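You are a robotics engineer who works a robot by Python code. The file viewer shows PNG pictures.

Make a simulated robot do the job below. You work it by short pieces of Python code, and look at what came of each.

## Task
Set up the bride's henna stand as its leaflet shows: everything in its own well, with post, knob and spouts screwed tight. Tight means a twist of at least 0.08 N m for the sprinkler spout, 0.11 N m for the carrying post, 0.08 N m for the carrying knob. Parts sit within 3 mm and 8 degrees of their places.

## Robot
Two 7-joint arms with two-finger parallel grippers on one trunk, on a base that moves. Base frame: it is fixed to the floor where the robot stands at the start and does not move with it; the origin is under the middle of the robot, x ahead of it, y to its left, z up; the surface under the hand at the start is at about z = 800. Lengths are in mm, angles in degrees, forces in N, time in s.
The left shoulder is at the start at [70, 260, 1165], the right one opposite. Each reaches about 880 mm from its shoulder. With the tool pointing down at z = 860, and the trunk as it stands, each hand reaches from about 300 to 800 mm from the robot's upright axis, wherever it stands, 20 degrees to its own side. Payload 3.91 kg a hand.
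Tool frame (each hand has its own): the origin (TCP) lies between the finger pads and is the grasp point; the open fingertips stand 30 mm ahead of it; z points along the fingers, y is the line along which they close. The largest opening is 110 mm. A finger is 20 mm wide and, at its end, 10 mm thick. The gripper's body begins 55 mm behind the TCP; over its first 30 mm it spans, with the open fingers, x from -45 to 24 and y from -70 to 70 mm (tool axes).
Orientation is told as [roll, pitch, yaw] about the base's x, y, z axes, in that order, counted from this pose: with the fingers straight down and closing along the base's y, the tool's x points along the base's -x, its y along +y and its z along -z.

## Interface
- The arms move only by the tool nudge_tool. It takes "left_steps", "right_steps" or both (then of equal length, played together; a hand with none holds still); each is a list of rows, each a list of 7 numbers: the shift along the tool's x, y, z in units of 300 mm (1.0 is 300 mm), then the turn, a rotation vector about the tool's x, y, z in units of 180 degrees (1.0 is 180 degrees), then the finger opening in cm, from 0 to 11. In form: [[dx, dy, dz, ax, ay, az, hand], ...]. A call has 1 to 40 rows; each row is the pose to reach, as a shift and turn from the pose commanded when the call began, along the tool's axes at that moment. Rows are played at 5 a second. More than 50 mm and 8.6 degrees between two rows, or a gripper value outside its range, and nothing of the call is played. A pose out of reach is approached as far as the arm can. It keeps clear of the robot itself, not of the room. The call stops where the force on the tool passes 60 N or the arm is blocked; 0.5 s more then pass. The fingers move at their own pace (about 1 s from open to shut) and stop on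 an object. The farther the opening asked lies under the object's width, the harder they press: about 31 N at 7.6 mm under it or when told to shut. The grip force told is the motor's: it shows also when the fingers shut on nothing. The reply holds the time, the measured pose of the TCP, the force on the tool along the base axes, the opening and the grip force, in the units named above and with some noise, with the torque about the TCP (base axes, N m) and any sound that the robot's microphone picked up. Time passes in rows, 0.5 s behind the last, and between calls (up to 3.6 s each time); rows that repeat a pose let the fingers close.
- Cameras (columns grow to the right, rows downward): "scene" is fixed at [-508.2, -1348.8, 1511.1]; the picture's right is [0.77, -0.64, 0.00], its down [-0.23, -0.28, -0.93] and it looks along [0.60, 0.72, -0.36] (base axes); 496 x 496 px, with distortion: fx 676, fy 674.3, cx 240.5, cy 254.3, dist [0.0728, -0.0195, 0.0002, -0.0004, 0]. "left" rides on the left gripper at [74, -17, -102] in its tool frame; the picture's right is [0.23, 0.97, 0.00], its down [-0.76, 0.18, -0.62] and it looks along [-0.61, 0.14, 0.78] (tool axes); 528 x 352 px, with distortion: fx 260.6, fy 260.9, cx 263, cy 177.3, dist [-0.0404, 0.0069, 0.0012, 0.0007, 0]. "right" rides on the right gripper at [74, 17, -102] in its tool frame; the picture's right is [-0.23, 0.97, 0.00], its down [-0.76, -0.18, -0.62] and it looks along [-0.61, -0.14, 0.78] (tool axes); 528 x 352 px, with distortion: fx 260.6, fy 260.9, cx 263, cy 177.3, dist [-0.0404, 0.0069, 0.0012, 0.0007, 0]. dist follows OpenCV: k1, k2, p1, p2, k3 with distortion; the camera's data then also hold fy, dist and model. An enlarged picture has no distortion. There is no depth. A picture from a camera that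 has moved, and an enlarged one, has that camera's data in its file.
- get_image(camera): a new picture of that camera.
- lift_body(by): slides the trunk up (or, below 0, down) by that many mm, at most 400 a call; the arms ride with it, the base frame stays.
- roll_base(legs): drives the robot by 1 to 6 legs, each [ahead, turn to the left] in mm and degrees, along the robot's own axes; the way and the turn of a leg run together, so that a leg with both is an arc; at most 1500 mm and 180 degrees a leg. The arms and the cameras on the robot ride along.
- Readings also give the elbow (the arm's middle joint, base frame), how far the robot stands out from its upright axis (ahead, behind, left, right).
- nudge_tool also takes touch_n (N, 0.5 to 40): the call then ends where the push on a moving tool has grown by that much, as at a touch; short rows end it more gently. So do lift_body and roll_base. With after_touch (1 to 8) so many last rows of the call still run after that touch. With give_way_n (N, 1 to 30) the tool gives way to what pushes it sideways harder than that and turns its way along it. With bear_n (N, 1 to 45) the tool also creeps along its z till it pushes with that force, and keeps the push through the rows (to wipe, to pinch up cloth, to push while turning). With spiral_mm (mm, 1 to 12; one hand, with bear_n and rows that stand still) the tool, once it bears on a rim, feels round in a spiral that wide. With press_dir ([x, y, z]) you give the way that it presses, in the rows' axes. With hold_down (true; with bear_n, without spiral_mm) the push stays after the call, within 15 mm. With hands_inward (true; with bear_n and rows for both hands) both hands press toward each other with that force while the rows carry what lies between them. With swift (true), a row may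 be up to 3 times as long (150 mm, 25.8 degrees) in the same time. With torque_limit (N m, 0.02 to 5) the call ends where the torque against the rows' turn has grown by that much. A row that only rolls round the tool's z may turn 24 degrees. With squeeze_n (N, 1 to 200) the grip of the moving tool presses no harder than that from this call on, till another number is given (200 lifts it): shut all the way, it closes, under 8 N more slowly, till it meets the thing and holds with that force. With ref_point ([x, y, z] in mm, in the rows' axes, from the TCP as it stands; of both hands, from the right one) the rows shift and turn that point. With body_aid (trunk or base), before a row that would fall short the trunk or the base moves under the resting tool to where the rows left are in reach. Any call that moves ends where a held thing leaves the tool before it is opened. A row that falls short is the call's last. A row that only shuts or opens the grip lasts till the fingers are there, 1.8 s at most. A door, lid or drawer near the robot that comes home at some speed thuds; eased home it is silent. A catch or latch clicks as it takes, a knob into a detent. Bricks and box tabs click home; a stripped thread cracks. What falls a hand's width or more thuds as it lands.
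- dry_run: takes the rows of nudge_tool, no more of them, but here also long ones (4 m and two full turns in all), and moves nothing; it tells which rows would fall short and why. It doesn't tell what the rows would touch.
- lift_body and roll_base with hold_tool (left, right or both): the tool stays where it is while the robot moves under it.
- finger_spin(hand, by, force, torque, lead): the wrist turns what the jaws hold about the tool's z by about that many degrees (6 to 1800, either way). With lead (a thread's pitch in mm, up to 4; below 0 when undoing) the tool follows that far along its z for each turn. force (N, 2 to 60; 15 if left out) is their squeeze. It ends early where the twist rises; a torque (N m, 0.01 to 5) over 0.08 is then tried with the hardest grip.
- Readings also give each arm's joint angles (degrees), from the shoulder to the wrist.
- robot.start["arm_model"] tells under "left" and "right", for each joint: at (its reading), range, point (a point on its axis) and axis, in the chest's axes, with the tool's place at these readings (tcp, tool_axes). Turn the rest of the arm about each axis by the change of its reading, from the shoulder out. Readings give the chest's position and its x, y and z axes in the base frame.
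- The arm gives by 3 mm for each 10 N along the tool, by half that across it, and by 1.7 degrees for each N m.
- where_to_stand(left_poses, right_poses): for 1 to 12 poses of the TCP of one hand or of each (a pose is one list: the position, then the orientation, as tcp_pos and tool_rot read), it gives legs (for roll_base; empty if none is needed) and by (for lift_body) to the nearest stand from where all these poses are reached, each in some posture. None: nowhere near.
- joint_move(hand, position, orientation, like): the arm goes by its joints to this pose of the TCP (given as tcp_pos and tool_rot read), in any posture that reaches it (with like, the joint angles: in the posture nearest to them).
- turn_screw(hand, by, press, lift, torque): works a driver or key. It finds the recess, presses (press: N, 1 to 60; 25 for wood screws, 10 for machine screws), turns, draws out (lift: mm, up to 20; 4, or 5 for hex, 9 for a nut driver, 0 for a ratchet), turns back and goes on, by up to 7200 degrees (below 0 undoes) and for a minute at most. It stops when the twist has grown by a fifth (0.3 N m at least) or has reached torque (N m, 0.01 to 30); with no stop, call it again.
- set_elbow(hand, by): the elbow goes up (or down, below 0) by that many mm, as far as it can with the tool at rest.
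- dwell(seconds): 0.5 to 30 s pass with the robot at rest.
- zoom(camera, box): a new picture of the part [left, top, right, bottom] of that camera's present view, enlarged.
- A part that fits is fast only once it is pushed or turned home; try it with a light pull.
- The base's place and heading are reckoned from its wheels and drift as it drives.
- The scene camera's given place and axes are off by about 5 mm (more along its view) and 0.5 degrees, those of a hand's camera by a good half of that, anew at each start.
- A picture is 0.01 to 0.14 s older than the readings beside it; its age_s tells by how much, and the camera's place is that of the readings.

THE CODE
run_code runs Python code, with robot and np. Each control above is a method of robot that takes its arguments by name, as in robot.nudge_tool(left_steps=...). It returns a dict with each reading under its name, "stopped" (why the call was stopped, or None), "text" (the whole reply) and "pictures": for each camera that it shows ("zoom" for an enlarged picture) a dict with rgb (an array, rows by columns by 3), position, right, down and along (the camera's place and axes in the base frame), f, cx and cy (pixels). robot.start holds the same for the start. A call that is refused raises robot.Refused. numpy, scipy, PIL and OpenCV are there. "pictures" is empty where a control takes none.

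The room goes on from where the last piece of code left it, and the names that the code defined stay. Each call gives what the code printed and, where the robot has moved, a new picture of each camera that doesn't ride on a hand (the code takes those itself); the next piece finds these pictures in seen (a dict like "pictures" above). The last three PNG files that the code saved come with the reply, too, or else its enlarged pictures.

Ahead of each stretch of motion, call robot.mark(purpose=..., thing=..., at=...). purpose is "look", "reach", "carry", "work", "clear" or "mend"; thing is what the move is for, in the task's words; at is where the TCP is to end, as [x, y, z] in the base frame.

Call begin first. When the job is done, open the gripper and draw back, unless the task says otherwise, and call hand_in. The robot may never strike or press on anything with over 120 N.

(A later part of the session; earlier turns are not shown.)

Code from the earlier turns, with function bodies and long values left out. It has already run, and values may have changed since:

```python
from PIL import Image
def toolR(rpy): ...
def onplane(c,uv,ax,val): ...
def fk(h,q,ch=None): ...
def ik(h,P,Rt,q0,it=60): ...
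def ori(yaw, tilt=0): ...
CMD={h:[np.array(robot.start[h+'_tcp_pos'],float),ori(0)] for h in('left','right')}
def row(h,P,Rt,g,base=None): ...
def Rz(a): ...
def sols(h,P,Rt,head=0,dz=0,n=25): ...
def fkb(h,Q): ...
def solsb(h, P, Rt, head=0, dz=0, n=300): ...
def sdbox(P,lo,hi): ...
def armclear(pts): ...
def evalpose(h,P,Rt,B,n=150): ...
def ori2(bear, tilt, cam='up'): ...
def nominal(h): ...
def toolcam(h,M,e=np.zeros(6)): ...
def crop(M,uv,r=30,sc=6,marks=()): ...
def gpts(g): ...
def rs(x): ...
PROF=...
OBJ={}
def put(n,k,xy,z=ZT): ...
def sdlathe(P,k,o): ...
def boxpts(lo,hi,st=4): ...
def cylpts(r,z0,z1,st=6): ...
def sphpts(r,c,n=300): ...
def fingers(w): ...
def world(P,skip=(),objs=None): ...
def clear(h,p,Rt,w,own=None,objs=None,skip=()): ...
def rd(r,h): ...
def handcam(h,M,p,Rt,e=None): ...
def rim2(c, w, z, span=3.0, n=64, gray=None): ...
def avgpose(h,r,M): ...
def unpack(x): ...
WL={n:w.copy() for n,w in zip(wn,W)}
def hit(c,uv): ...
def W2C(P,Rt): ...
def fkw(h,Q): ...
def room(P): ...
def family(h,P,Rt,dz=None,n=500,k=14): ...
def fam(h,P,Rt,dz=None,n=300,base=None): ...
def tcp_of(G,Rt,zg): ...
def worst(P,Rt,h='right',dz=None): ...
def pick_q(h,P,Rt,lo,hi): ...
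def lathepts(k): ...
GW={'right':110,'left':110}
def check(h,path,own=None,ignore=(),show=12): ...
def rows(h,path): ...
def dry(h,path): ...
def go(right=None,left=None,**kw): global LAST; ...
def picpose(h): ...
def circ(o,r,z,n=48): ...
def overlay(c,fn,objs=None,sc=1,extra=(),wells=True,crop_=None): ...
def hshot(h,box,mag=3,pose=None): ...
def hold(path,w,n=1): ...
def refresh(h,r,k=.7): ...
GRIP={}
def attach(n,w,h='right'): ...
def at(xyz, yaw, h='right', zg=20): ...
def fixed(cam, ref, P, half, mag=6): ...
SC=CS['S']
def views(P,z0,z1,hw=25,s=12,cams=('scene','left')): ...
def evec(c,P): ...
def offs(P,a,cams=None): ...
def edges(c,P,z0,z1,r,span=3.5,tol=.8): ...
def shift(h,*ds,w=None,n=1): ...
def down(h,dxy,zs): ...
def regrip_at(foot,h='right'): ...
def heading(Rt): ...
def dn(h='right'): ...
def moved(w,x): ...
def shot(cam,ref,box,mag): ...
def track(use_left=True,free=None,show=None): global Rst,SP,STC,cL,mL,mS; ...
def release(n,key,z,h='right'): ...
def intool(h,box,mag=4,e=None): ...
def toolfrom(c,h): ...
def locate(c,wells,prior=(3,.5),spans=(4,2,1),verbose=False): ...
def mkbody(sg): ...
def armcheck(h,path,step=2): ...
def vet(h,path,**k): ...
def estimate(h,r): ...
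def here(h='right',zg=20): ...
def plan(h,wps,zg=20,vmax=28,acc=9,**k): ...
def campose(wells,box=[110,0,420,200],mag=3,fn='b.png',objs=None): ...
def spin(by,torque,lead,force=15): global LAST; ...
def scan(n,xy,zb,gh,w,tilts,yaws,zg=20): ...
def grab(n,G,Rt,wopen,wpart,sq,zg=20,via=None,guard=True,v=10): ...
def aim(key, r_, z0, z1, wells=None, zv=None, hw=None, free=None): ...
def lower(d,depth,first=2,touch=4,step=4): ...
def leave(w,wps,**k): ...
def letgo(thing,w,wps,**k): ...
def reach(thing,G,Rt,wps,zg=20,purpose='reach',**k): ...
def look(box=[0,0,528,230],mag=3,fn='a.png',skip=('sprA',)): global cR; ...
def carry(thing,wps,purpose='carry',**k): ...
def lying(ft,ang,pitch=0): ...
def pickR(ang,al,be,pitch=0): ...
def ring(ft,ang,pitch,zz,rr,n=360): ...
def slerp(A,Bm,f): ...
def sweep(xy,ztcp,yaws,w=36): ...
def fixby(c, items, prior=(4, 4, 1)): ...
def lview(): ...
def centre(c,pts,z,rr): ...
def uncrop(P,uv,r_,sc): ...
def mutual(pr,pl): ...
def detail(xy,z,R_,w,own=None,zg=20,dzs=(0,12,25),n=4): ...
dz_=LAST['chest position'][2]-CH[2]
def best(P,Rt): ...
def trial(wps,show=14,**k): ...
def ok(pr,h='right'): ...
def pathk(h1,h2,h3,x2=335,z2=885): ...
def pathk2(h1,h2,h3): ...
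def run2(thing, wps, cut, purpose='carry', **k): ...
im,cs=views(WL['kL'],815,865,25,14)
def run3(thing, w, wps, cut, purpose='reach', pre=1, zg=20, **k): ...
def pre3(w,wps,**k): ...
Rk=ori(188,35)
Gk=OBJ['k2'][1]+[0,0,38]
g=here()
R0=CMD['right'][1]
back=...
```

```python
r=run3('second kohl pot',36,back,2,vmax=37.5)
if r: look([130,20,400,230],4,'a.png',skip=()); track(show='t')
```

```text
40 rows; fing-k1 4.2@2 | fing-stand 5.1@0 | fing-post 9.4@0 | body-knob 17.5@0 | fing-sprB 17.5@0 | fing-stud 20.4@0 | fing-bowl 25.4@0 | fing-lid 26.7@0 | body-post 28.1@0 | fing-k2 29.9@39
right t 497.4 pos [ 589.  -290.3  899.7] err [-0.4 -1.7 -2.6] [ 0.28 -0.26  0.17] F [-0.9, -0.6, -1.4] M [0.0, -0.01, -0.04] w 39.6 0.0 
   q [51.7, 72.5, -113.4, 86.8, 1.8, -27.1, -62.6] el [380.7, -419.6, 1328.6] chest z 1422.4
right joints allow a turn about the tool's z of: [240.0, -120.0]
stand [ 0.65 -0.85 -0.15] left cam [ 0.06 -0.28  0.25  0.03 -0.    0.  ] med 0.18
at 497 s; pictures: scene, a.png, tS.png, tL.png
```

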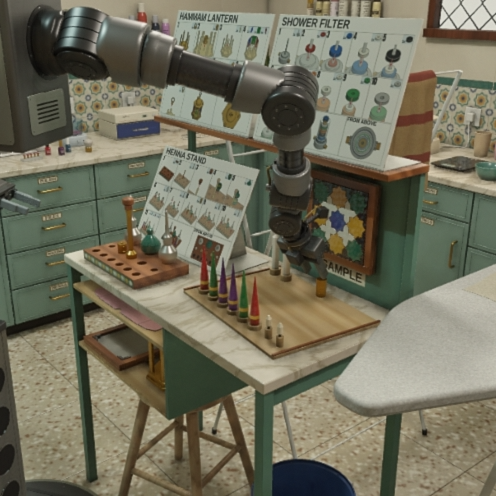

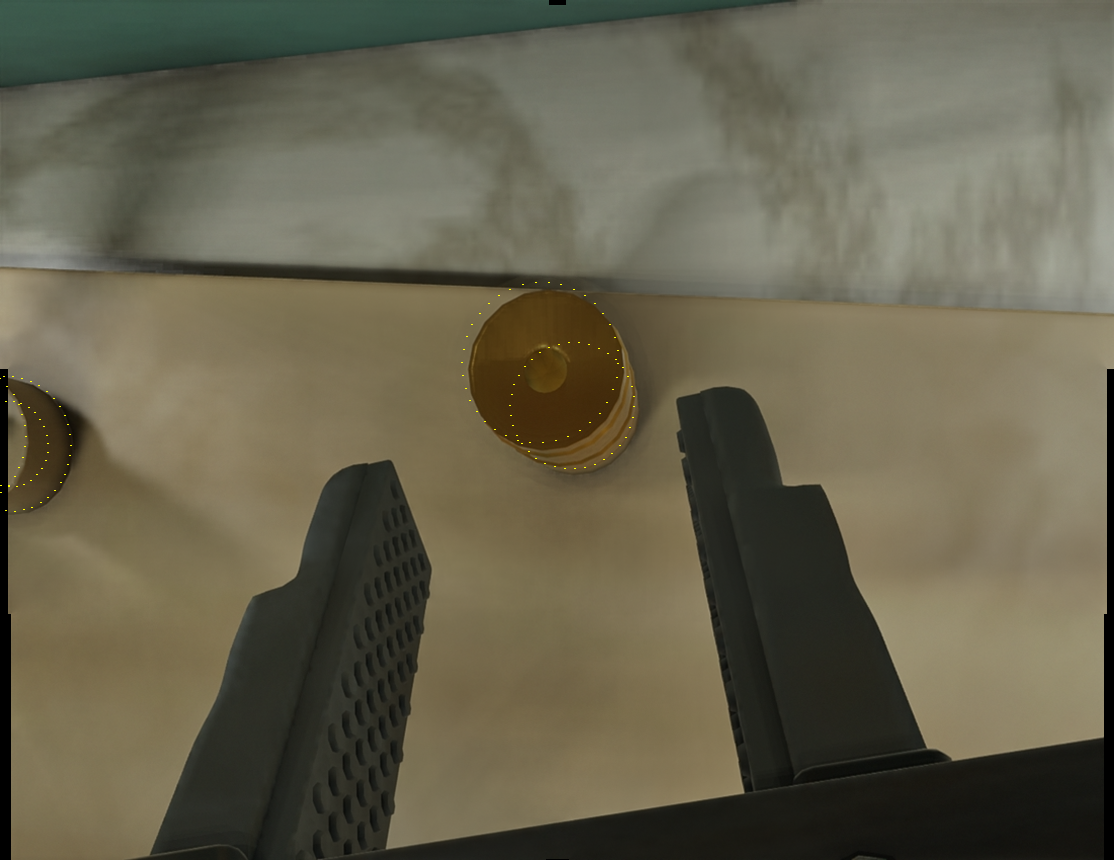

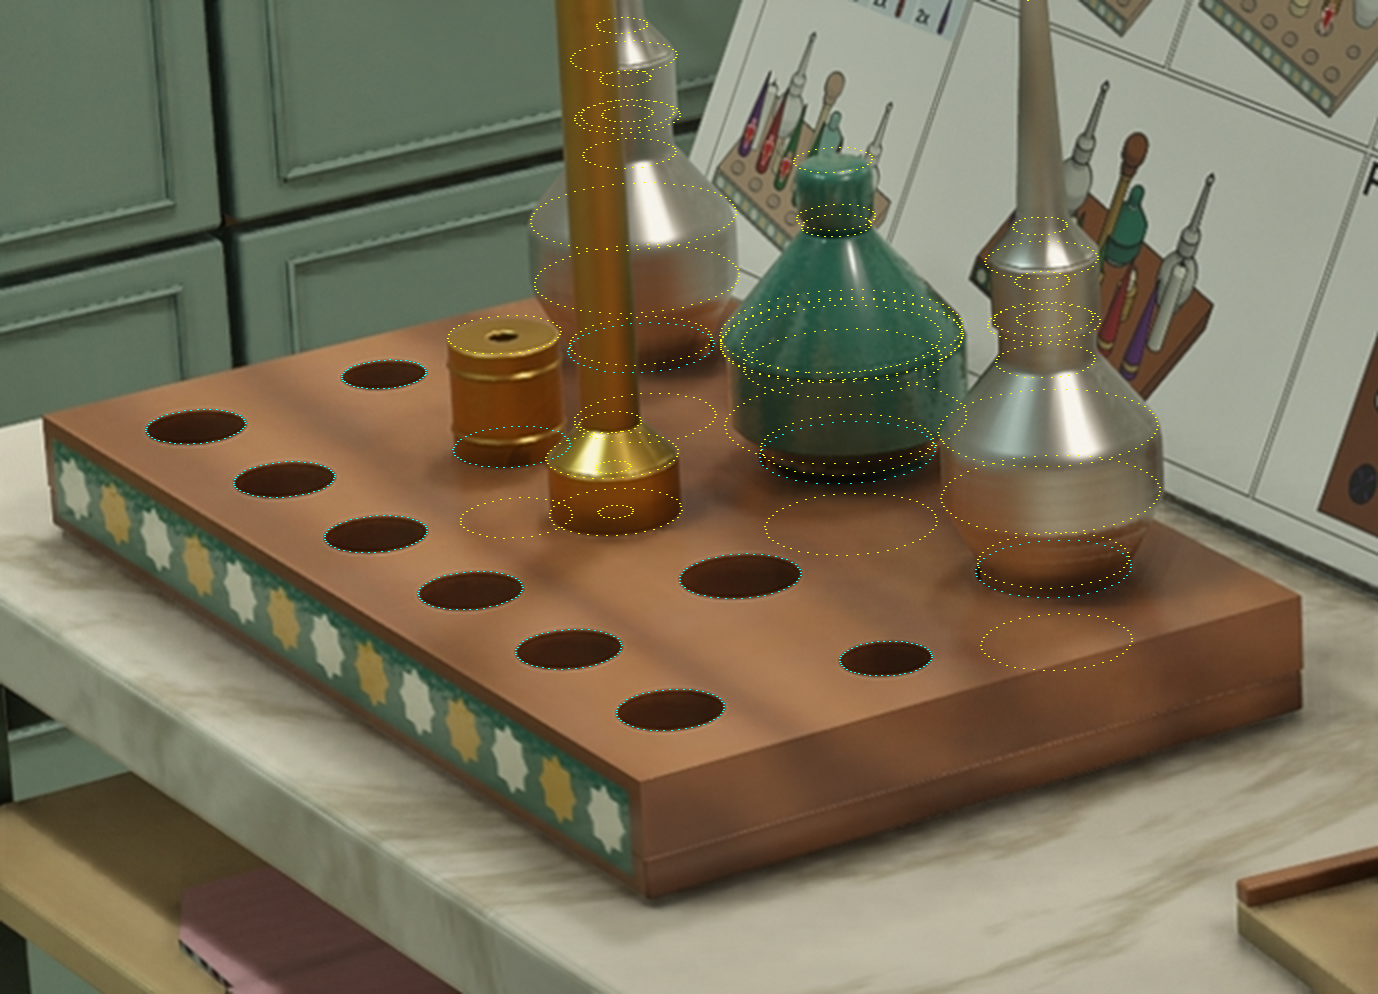

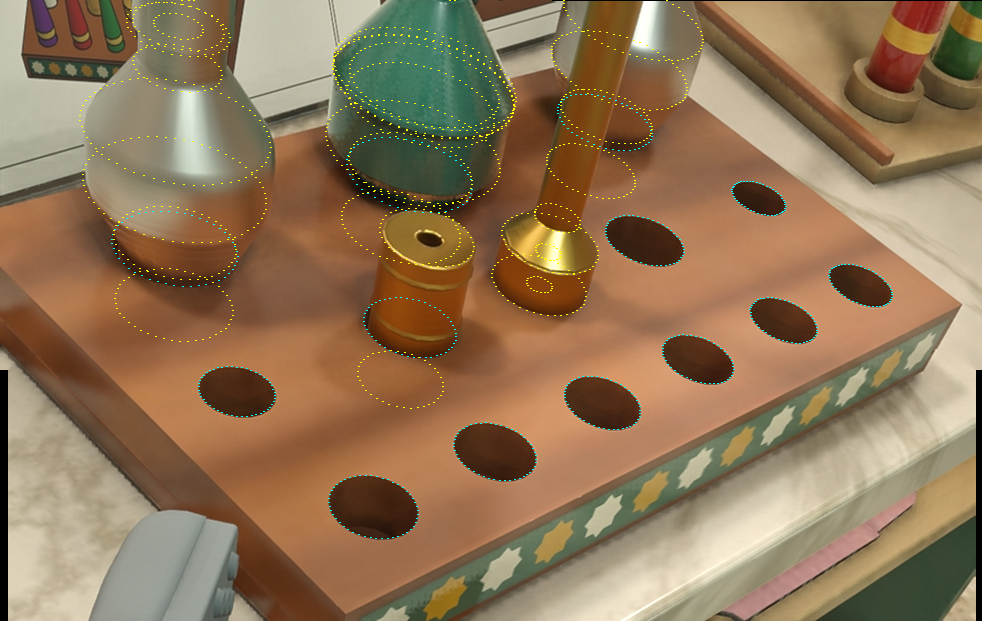

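```python
OBJ['k2'][1][:2]+=[-.8,-.7]; Gk=OBJ['k2'][1]+[0,0,38]
r=grab('k2',Gk,Rk,39.6,25,20,v=14)
look([130,60,400,290],4,'a.png',skip=())
w=WL['kR'][:2]; f0=OBJ['k2'][1].copy()
full=[(*at(f0+[-4,0,35],188),0,20,18),(*at([540,-225,905],198),0,50,32),(*at([465,-45,935],218),0,60),(*at([362,25,885],228),0,40),(*at([w[0]-8,w[1]-22,858],226),0,18,22),(*at([*w,848],225),0,7,11),(*at([*w,835],225),0,0,6)]
pr=trial(full,vmax=34)
```

```text
5 rows; fing-k2 6.4@2 | fing-tray 24.1@4
right t 499.9 pos [ 616.2 -287.   862.4] err [-0.8 -1.7  1. ] [ 0.28 -0.26  0.17] F [-0.9, 0.8, -0.7] M [-0.01, -0.02, -0.01] w 39.6 0.0 
   q [50.5, 65.1, -116.3, 74.2, 3.7, -21.6, -58.6] el [394.2, -382.9, 1291.4] chest z 1421.5
right joints allow a turn about the tool's z of: [360.0, -120.0]
right t 501.0 pos [ 616.5 -286.9  862.9] err [-0.5 -1.6  1.5] [ 0.28 -0.26  0.17] F [0.1, -0.3, 0.4] M [-0.03, 0.01, 0.01] w 24.7 18.2 
   q [50.6, 65.1, -116.3, 74.3, 3.6, -21.6, -58.6] el [392.0, -383.5, 1293.5] chest z 1421.5
right joints allow a turn about the tool's z of: [360.0, -120.0]
foot in tool [-22.15   0.    51.43]
27 rows; load-stand 6.1@26 | load-tray 7.2@0 | load-table 13.2@0 | fing-post 19.7@26 | fing-sprA 22.8@26 | load-post 24.1@25 | fing-sp2 26.9@21 | load-sprA 27.9@20 | fing-stand 30.6@26 | fing-tray 31.7@0 | body-sp2 32.8@26
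arm (joint margin/room): 0:69/64 3:57/63 6:39/105 9:28/125 12:23/107 15:22/91 18:27/90 21:34/94 24:39/96 26:41/97
dry: every row is in reach
at 501 s; pictures: scene, a.png
```

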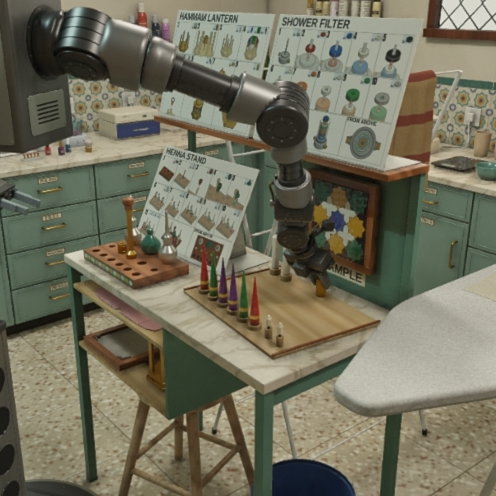

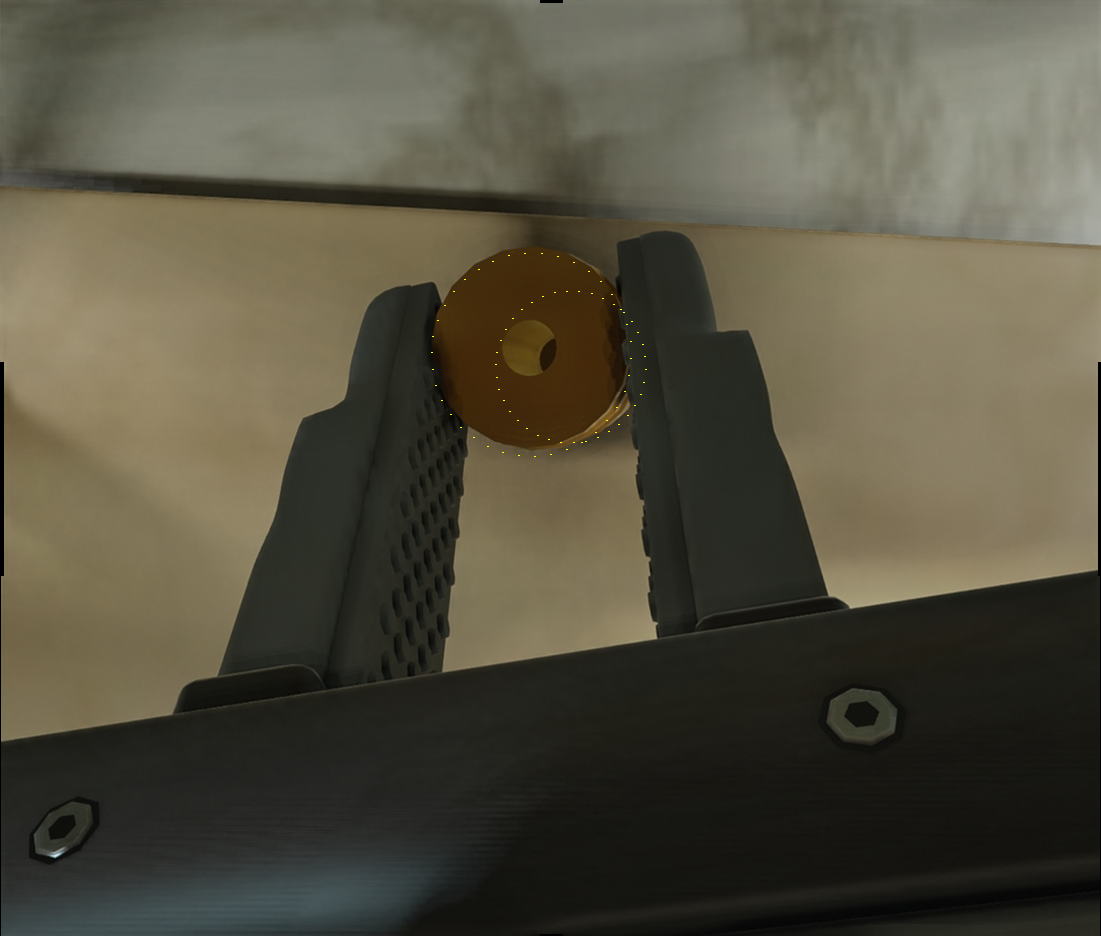

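```python
GRIP['right']['b']+=CMD['right'][1].T@[.8,.1,0]; f0[:2]+=[.8,.1]
full=[(*at(f0+[-4,0,35],188),0,20,18),(*at([540,-225,905],198),0,50,32),(*at([465,-45,937],218),0,60),(*at([352,20,885],228),0,40),(*at([w[0]-16,w[1]-22,858],226),0,18,22),(*at([*w,848],225),0,7,11),(*at([*w,835],225),0,0,6)]
r=run2('second kohl pot',full,3,vmax=33)
if r: d=aim('kR',12.8,837,850)
```

```text
28 rows; load-stand 6.1@27 | load-tray 7.1@0 | load-table 13.1@0 | fing-post 20.4@26 | fing-sprA 22.9@27 | load-post 24.7@26
right t 507.3 pos [361.  128.6 889.9] err [-0.3 -0.4  0.1] [-0.19  0.1   0.1 ] F [-0.3, -0.5, -1.1] M [-0.02, -0.02, -0.01] w 24.5 18.2 
   q [47.8, 32.5, -103.4, 103.3, -9.8, -61.7, -79.4] el [399.5, -195.2, 1190.4] chest z 1422.5
right joints allow a turn about the tool's z of: [250.0, -140.0]
stand [ 0.66 -0.85 -0.15] left cam [ 0.    0.18 -0.1  -0.01  0.01  0.  ] med 0.26
edges [(0.3, 12.95), (-0.5, 12.95)] offset xy [0.46 0.2 ]
at 507 s; pictures: scene, a.png
```

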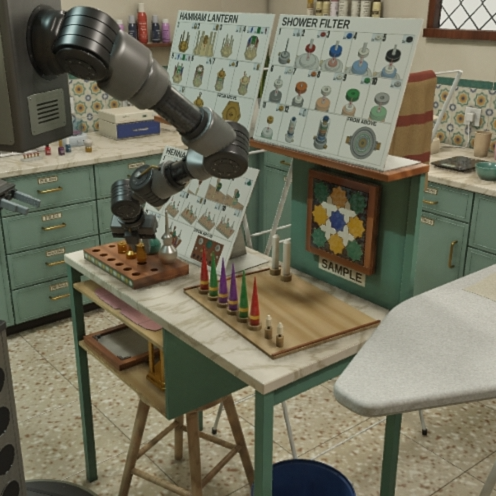

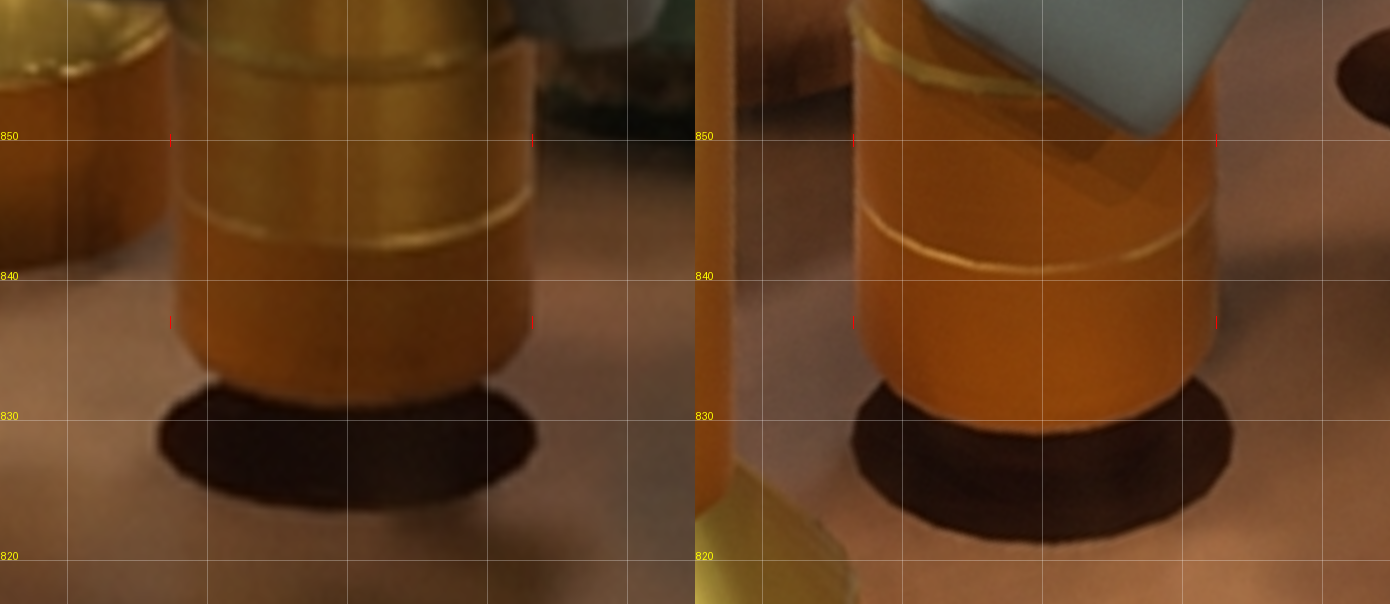

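```python
r=lower(d+[.2,-.1],24)
im,cs=views(WL['kR'],815,865,25,14); Image.fromarray(im).save('a.png')
print(CMD['right'][0]+CMD['right'][1]@GRIP['right']['b'])
ob=OBJ['k2'][1].copy(); OBJ['k2'][1]=np.r_[WL['kR'][:2],811]
for t in (30,35,40,45):
    for y in (160,168,176,184): print('kL',t,y,detail(WL['kL'],874,ori(y,t),24,dzs=(0,16,34)))
for t in (25,30,35):
    for y in (215,225): print('kR',t,y,detail(WL['kR'],874,ori(y,t),24,dzs=(0,16,34)))
for n in ('st1','st2'):
    for t in (30,40,45):
        for y in (172,185,200): print(n,t,y,detail(OBJ[n][1],846,ori(y,t),26,n,dzs=(0,16,34)),'|',best(tcp_of(OBJ[n][1]+[0,0,80],ori(y,t),20),ori(y,t)))
```

```text
right t 509.7 pos [360.9 129.2 866.5] err [ 0.  -0.1  3.3] [-0.09  0.09 -0.04] F [0.5, 0.1, 0.5] M [-0.02, -0.03, -0.01] w 24.5 17.7 
   q [47.1, 30.8, -106.7, 98.7, -3.9, -59.0, -81.8] el [395.0, -185.3, 1184.7] chest z 1422.4
right joints allow a turn about the tool's z of: [250.0, -130.0]
stopped in row 9 (right hand): the force on the tool changed by as much as was asked; the commanded pose now lies on the row's line, as far along as the tool got
went down about 24.4 of 24
[369.48 137.88 810.97]
kL 30 160 f-k1 3 b-knob 10 f-post 21 f-sprB 21
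kL 30 168 f-k1 3 b-knob 9 b-post 16 f-post 19
kL 30 176 b-knob 2 f-k1 3 b-post 9 f-post 18
kL 30 184 b-knob -4 b-post 2 f-k1 3 f-knob 16
kL 35 160 f-k1 3 b-knob 13 f-post 21 f-sprB 22
kL 35 168 f-k1 3 b-knob 12 f-post 20 f-sprB 23
kL 35 176 f-k1 3 b-knob 9 b-post 15 f-post 18
kL 35 184 b-knob 2 f-k1 3 b-post 8 f-post 18
kL 40 160 f-k1 3 b-knob 19 f-post 21 f-sprB 22
kL 40 168 f-k1 3 b-knob 16 f-post 21 f-sprB 23
kL 40 176 f-k1 3 b-knob 13 f-post 19 b-post 22
kL 40 184 f-k1 3 b-knob 9 b-post 15 f-post 18
kL 45 160 f-k1 3 f-post 21 f-sprB 23 b-knob 26
kL 45 168 f-k1 3 b-knob 22 f-post 22 f-sprB 23
kL 45 176 f-k1 3 b-knob 17 f-post 19 f-sprB 25
kL 45 184 f-k1 3 b-knob 14 f-post 18 b-post 21
kR 25 215 f-k2 4 f-post 19 f-sprA 22 b-knob 23
kR 25 225 f-k2 4 b-sp2 20 f-post 21 f-sprA 23
kR 30 215 f-k2 3 f-post 19 f-sprA 22 b-knob 30
kR 30 225 f-k2 3 f-post 20 f-sprA 23 b-sp2 26
kR 35 215 f-k2 3 f-post 19 f-sprA 22 f-stand 31
kR 35 225 f-k2 3 f-post 20 f-sprA 23 f-stand 31
st1 30 172 f-hs1 6 f-hs2 12 f-st2 13 b-c6 13 |  31@124
st1 30 185 f-hs1 6 f-st2 11 f-hs2 12 f-c6 20 |  27@115
st1 30 200 f-st2 6 f-hs1 6 f-hs2 14 f-c6 17 |  23@117
st1 40 172 f-hs1 5 f-hs2 12 f-st2 13 f-c6 19 |  27@125
st1 40 185 f-hs1 5 f-st2 11 f-hs2 12 f-c6 20 |  26@116
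st1 40 200 f-st2 4 f-hs1 5 f-hs2 15 f-c6 17 |  24@112
st1 45 172 f-hs1 5 f-hs2 12 f-st2 13 f-c6 19 |  25@122
st1 45 185 f-hs1 5 f-st2 11 f-hs2 13 f-c6 20 |  23@120
st1 45 200 f-st2 4 f-hs1 5 f-hs2 15 f-c6 17 |  21@108
st2 30 172 f-hs2 6 f-hs1 12 f-st1 13 f-tray 25 |  32@125
st2 30 185 f-hs2 6 f-st1 12 f-hs1 13 f-tray 25 |  29@117
st2 30 200 f-hs2 6 f-st1 10 f-hs1 15 f-tray 25 |  21@101
st2 40 172 f-hs2 5 f-hs1 12 f-st1 13 f-tray 25 |  26@117
st2 40 185 f-hs2 5 f-st1 12 f-hs1 13 f-tray 25 |  28@118
st2 40 200 f-hs2 5 f-st1 10 f-hs1 15 f-tray 25 |  21@112
st2 45 172 f-hs2 5 f-hs1 12 f-st1 13 f-tray 25 |  26@119
st2 45 185 f-hs2 5 f-st1 12 f-hs1 13 f-tray 25 |  24@116
st2 45 200 f-hs2 5 f-st1 10 f-hs1 15 f-tray 25 |  15@ 89
at 510 s; pictures: scene, a.png
```

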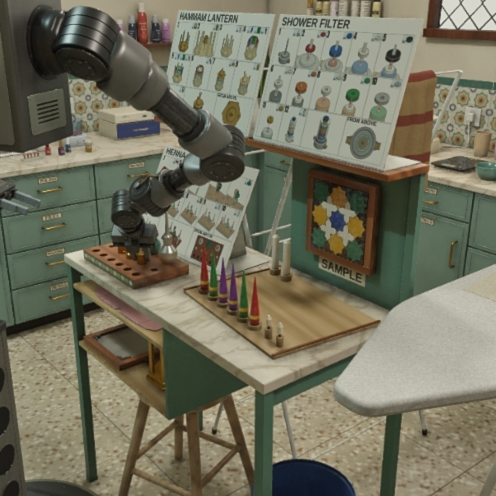

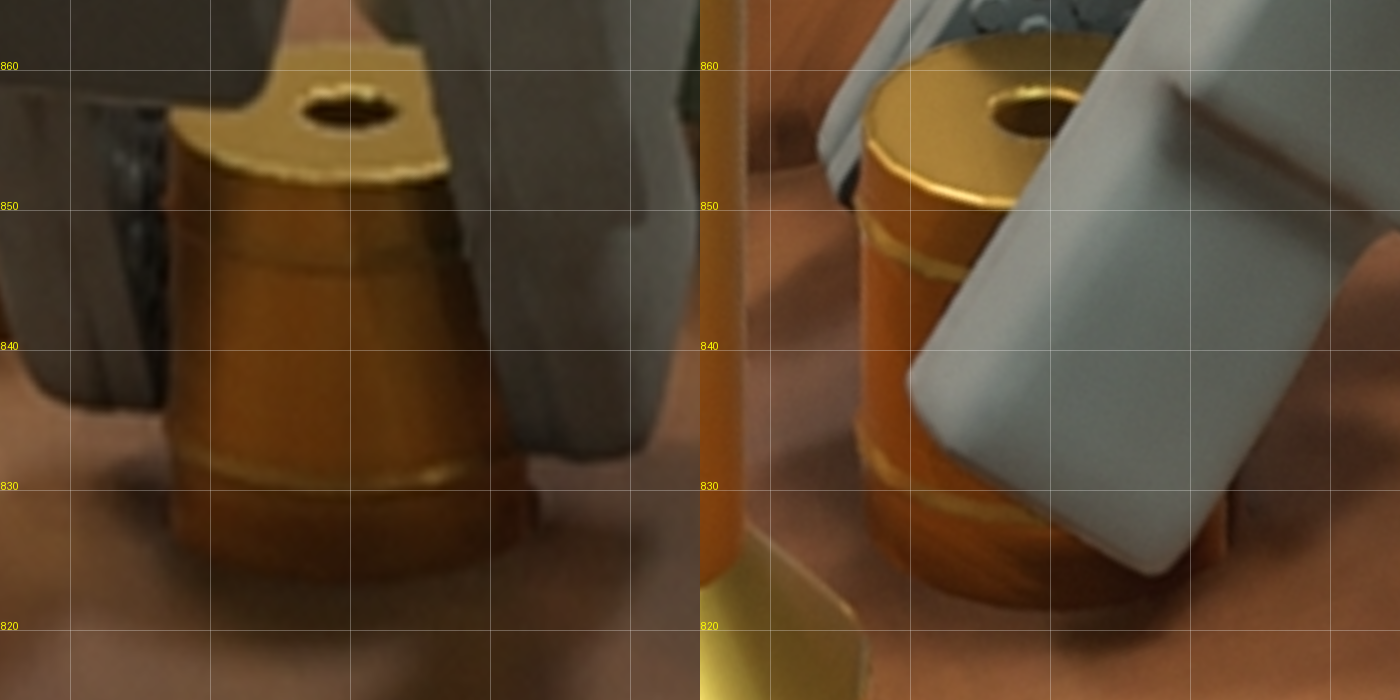

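```python
release('k2','kR',811)
im1,_=views(OBJ['st1'][1],800,870,18,12,cams=('scene',)); im2,_=views(OBJ['st2'][1],800,870,18,12,cams=('scene',)); Image.fromarray(np.hstack([im1,im2])).save('a.png')
M=shot('scene',SC,[138,185,245,262],6); Image.fromarray(M['rgb']).resize((M['rgb'].shape[1]*2,M['rgb'].shape[0]*2),Image.LANCZOS).save('b.png')
Rs=ori(178,42); Gs=OBJ['st2'][1]+[0,0,41.5]; Gs=OBJ['st1'][1]+[0,0,41.5]
g=here('right',25); R0=CMD['right'][1]
west=[(g-42*R0[:,2]+[0,0,6],ori(226,35),36,18,14),([335,40,905],ori(228,35),36,40),([345,-130,905],ori(218,35),26,60),([343,-300,900],ori(190,40),26,35),(Gs-45*Rs[:,2],Rs,26,0,20)]
pr=pre3(36,west,zg=25,vmax=32)
```

```text
29 rows; fing-k2 4.5@1 | fing-stand 6.6@0 | fing-post 10.5@0 | fing-sprA 17.4@0 | fing-stud 21.8@0 | fing-c6 25.1@26 | fing-c5 28.5@19 | fing-sp2 31.0@1 | fing-c4 31.7@17 | fing-st1 31.7@27 | body-sp2 32.7@0 | fing-st2 32.8@28 | body-knob 33.9@0 | fing-table 34.5@0
arm (joint margin/room): 0:45/100 4:34/96 8:23/96 12:19/127 16:19/221 20:22/222 24:22/214 28:23/198
OK
at 510 s; pictures: scene, a.png, b.png
```

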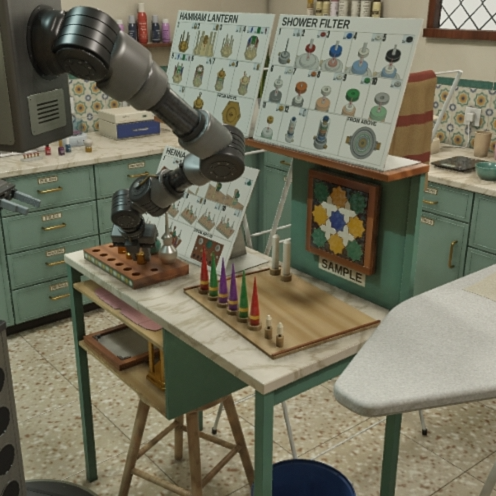

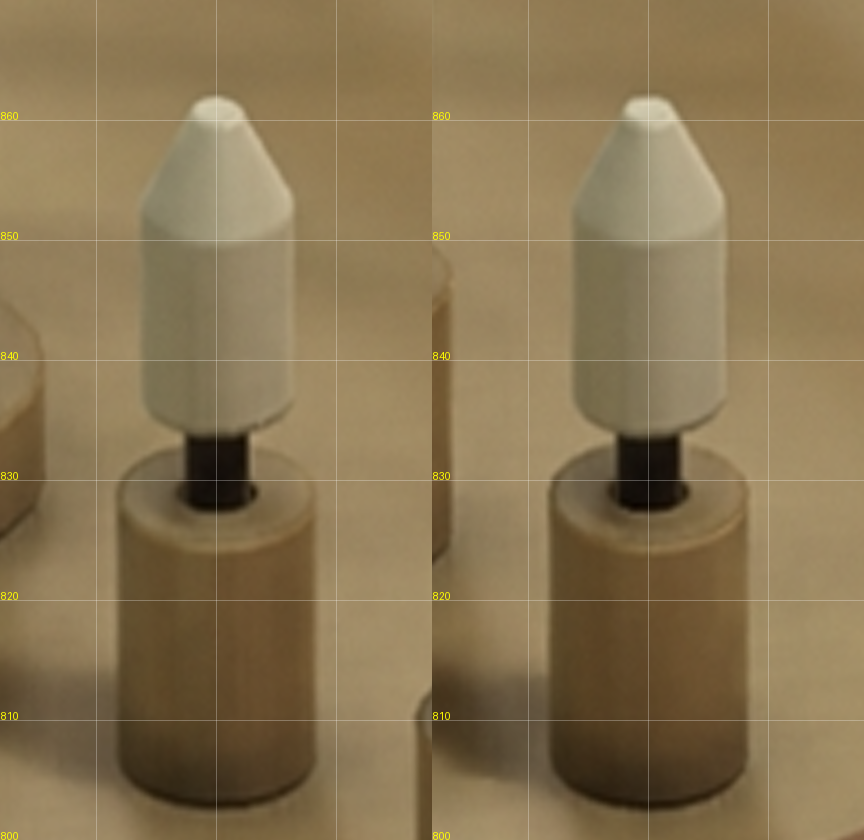

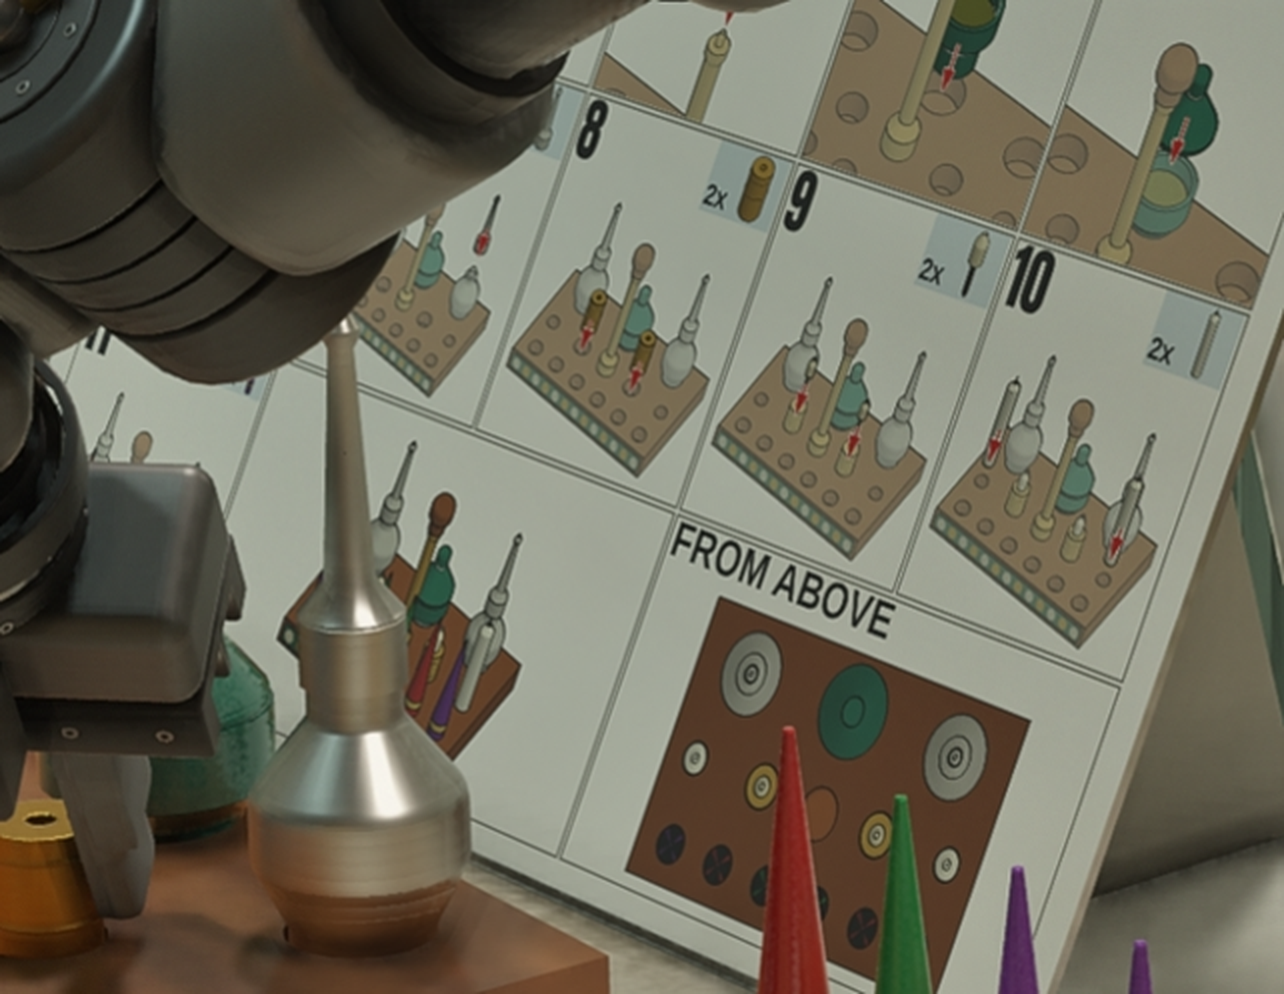

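```python
PROF['stick']=[(0,2.7),(30,2.7),(30.2,6.4),(46,6.4),(54,2)]
Gs=OBJ['st1'][1]+[0,0,42.5]
west=[(g-42*R0[:,2]+[0,0,6],ori(226,35),36,18,14),([332,40,905],ori(228,35),36,40),([338,-130,905],ori(218,35),26,60),([334,-315,900],ori(190,40),26,30),(Gs-45*Rs[:,2],Rs,26,0,20)]
r=run3('kohl stick',36,west,2,zg=25,vmax=32)
if r: look([170,40,380,190],5,'a.png',skip=()); track(show='t')
```

```text
29 rows; fing-k2 4.5@1 | fing-stand 6.6@0 | fing-post 10.5@0 | fing-sprA 17.4@0 | fing-stud 21.8@0 | fing-c6 29.7@26
right t 516.3 pos [ 334.8 -364.7  900.8] err [-0.3 -0.8 -0.7] [ 0.07 -0.   -0.13] F [0.6, 0.2, 0.1] M [-0.01, 0.0, 0.01] w 25.2 0.2 
   q [-8.0, 70.7, -95.7, 109.3, 72.9, -43.7, -101.7] el [266.2, -485.6, 1270.2] chest z 1422.5
right joints allow a turn about the tool's z of: [270.0, -70.0]
stand [ 0.65 -0.86 -0.15] left cam [ 0.02 -0.18  0.18  0.02  0.   -0.  ] med 0.25
at 516 s; pictures: scene, a.png, tS.png, tL.png
```

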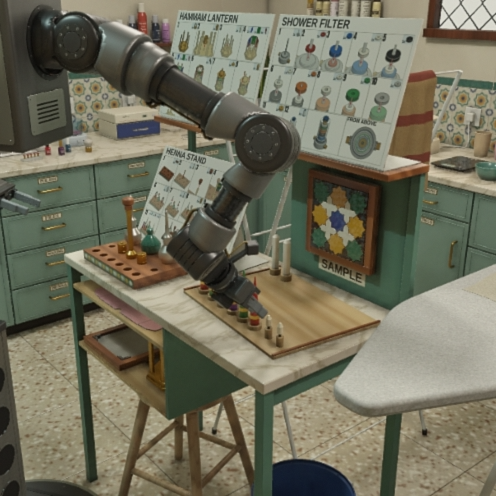

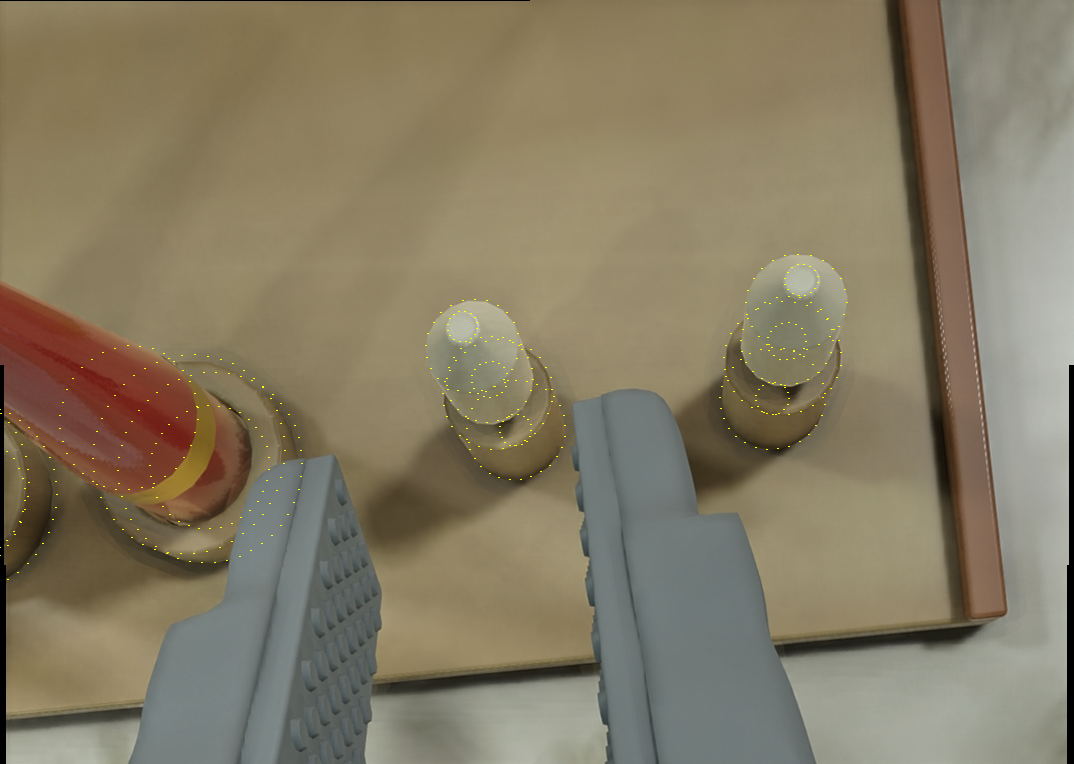

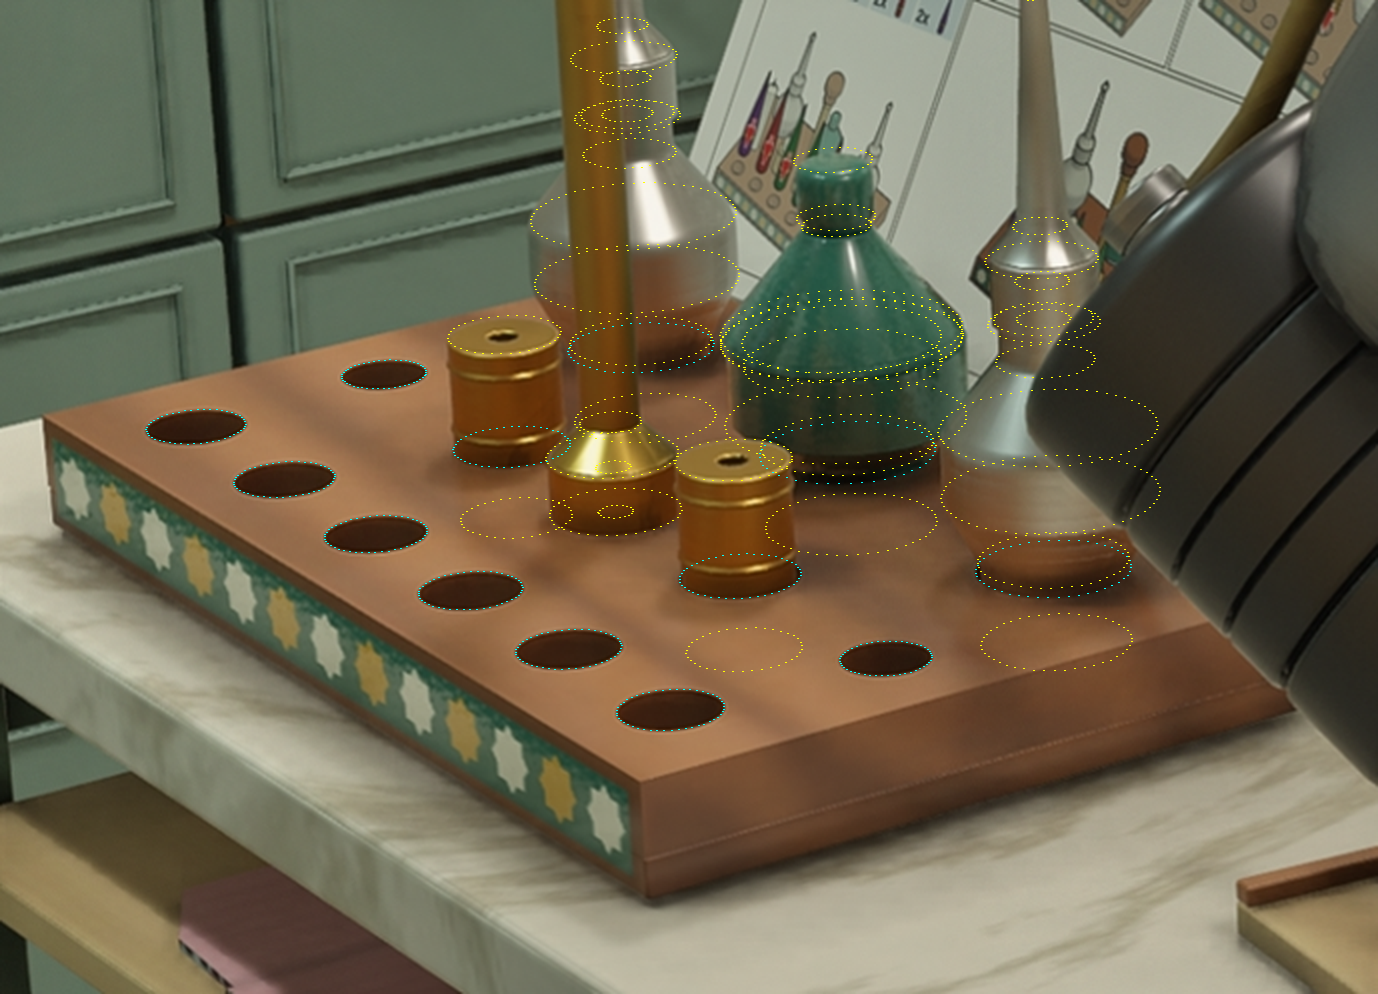

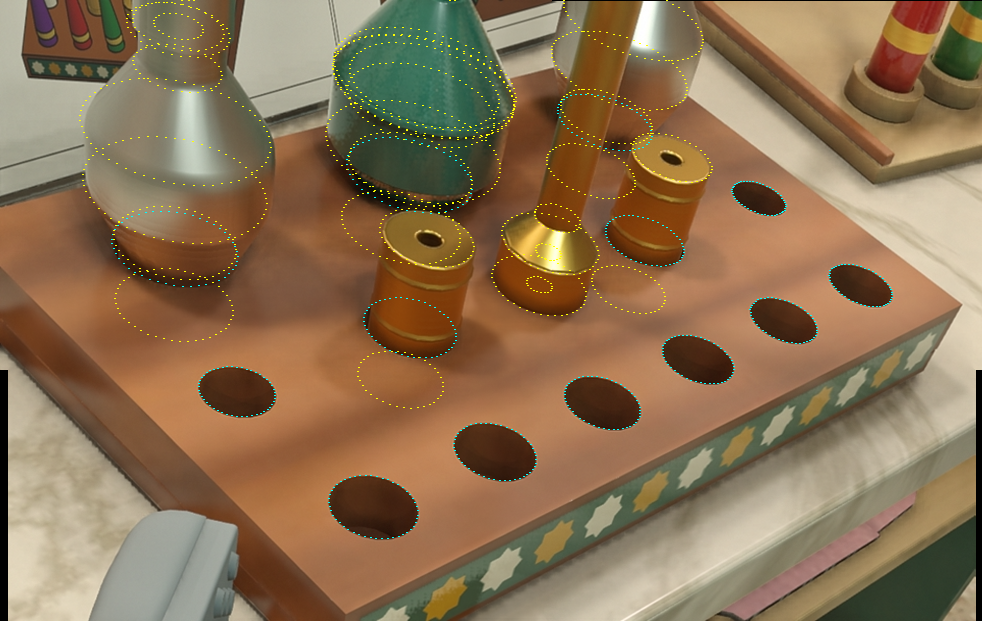

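```python
print(ok(plan('right',[(Gs,Rs,GW['right'],0,14)],zg=25)))
r=grab('st1',Gs,Rs,GW['right'],12,14,zg=25,v=13)
look([180,90,350,220],6,'a.png',skip=())
im,_=views(OBJ['st1'][1],800,870,22,12,cams=('scene',)); Image.fromarray(im).save('b.png')
w=WL['kL'][:2]; f0=OBJ['st1'][1].copy()
def pth(h1,h2,h3,z=878):
    return [(*at(f0+[0,0,36],178),0,8,9),(*at([338,-320,865],195),0,30,26),(*at([336,-130,868],h1),0,60),(*at([322,40,z],h2),0,55),(*at([303,205,z+2],h3),0,40),(*at([w[0]-38,w[1]+3,880],184),0,18),(*at([*w,874],170),0,7),(*at([*w,862],170),0,0,6)]
for a in [(220,232,222),(228,238,225),(215,225,220),(235,245,230)]: print(a,ok(plan('right',pth(*a),vmax=34)))
pr=plan('right',pth(228,238,225),vmax=34); o=check('right',pr,ignore=('hs1',)); armcheck('right',pr,3)
```

```text
OK
5 rows; fing-st1 6.6@3 | fing-hs1 11.3@4 | fing-st2 13.4@4 | fing-hs2 15.1@4 | fing-c6 21.0@4 | fing-hc6 27.2@4
right t 518.5 pos [ 366.5 -366.8  866.7] err [ 1.3 -1.8 -1.4] [ 0.   0.1 -0.2] F [-1.1, 0.4, -0.8] M [-0.01, -0.02, 0.0] w 25.2 0.2 
   q [-4.2, 69.5, -93.7, 101.0, 60.5, -43.4, -91.0] el [276.9, -473.3, 1261.8] chest z 1422.5
right joints allow a turn about the tool's z of: [270.0, -80.0]
right t 520.1 pos [ 365.4 -365.7  868.3] err [ 0.2 -0.7  0.2] [0.01 0.2  0.1 ] F [0.2, -0.7, 0.2] M [0.02, 0.02, 0.02] w 12.1 11.6 
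   q [-4.2, 69.6, -93.8, 101.1, 60.5, -43.2, -91.3] el [276.9, -473.3, 1261.8] chest z 1422.5
right joints allow a turn about the tool's z of: [270.0, -80.0]
foot in tool [-28.47   0.    56.66]
(220, 232, 222) OK
(228, 238, 225) OK
(215, 225, 220) OK
(235, 245, 230) OK
53 rows; load-k1 5.0@52 | load-tray 6.9@0 | load-table 12.9@0 | fing-hs1 17.0@0 | fing-c6 19.3@7 | fing-st2 20.6@1 | fing-hs2 25.1@0 | body-knob 26.2@51 | fing-post 27.3@51 | load-c6 29.7@7
arm (joint margin/room): 0:25/168 3:25/191 6:25/203 9:23/218 12:23/222 15:22/223 18:21/223 21:20/188 24:20/111 27:22/98 30:28/101 33:35/110 36:35/128 39:23/171 42:16/197 45:14/194 48:13/185 51:14/180 52:14/179
at 520 s; pictures: scene, a.png, b.png
```

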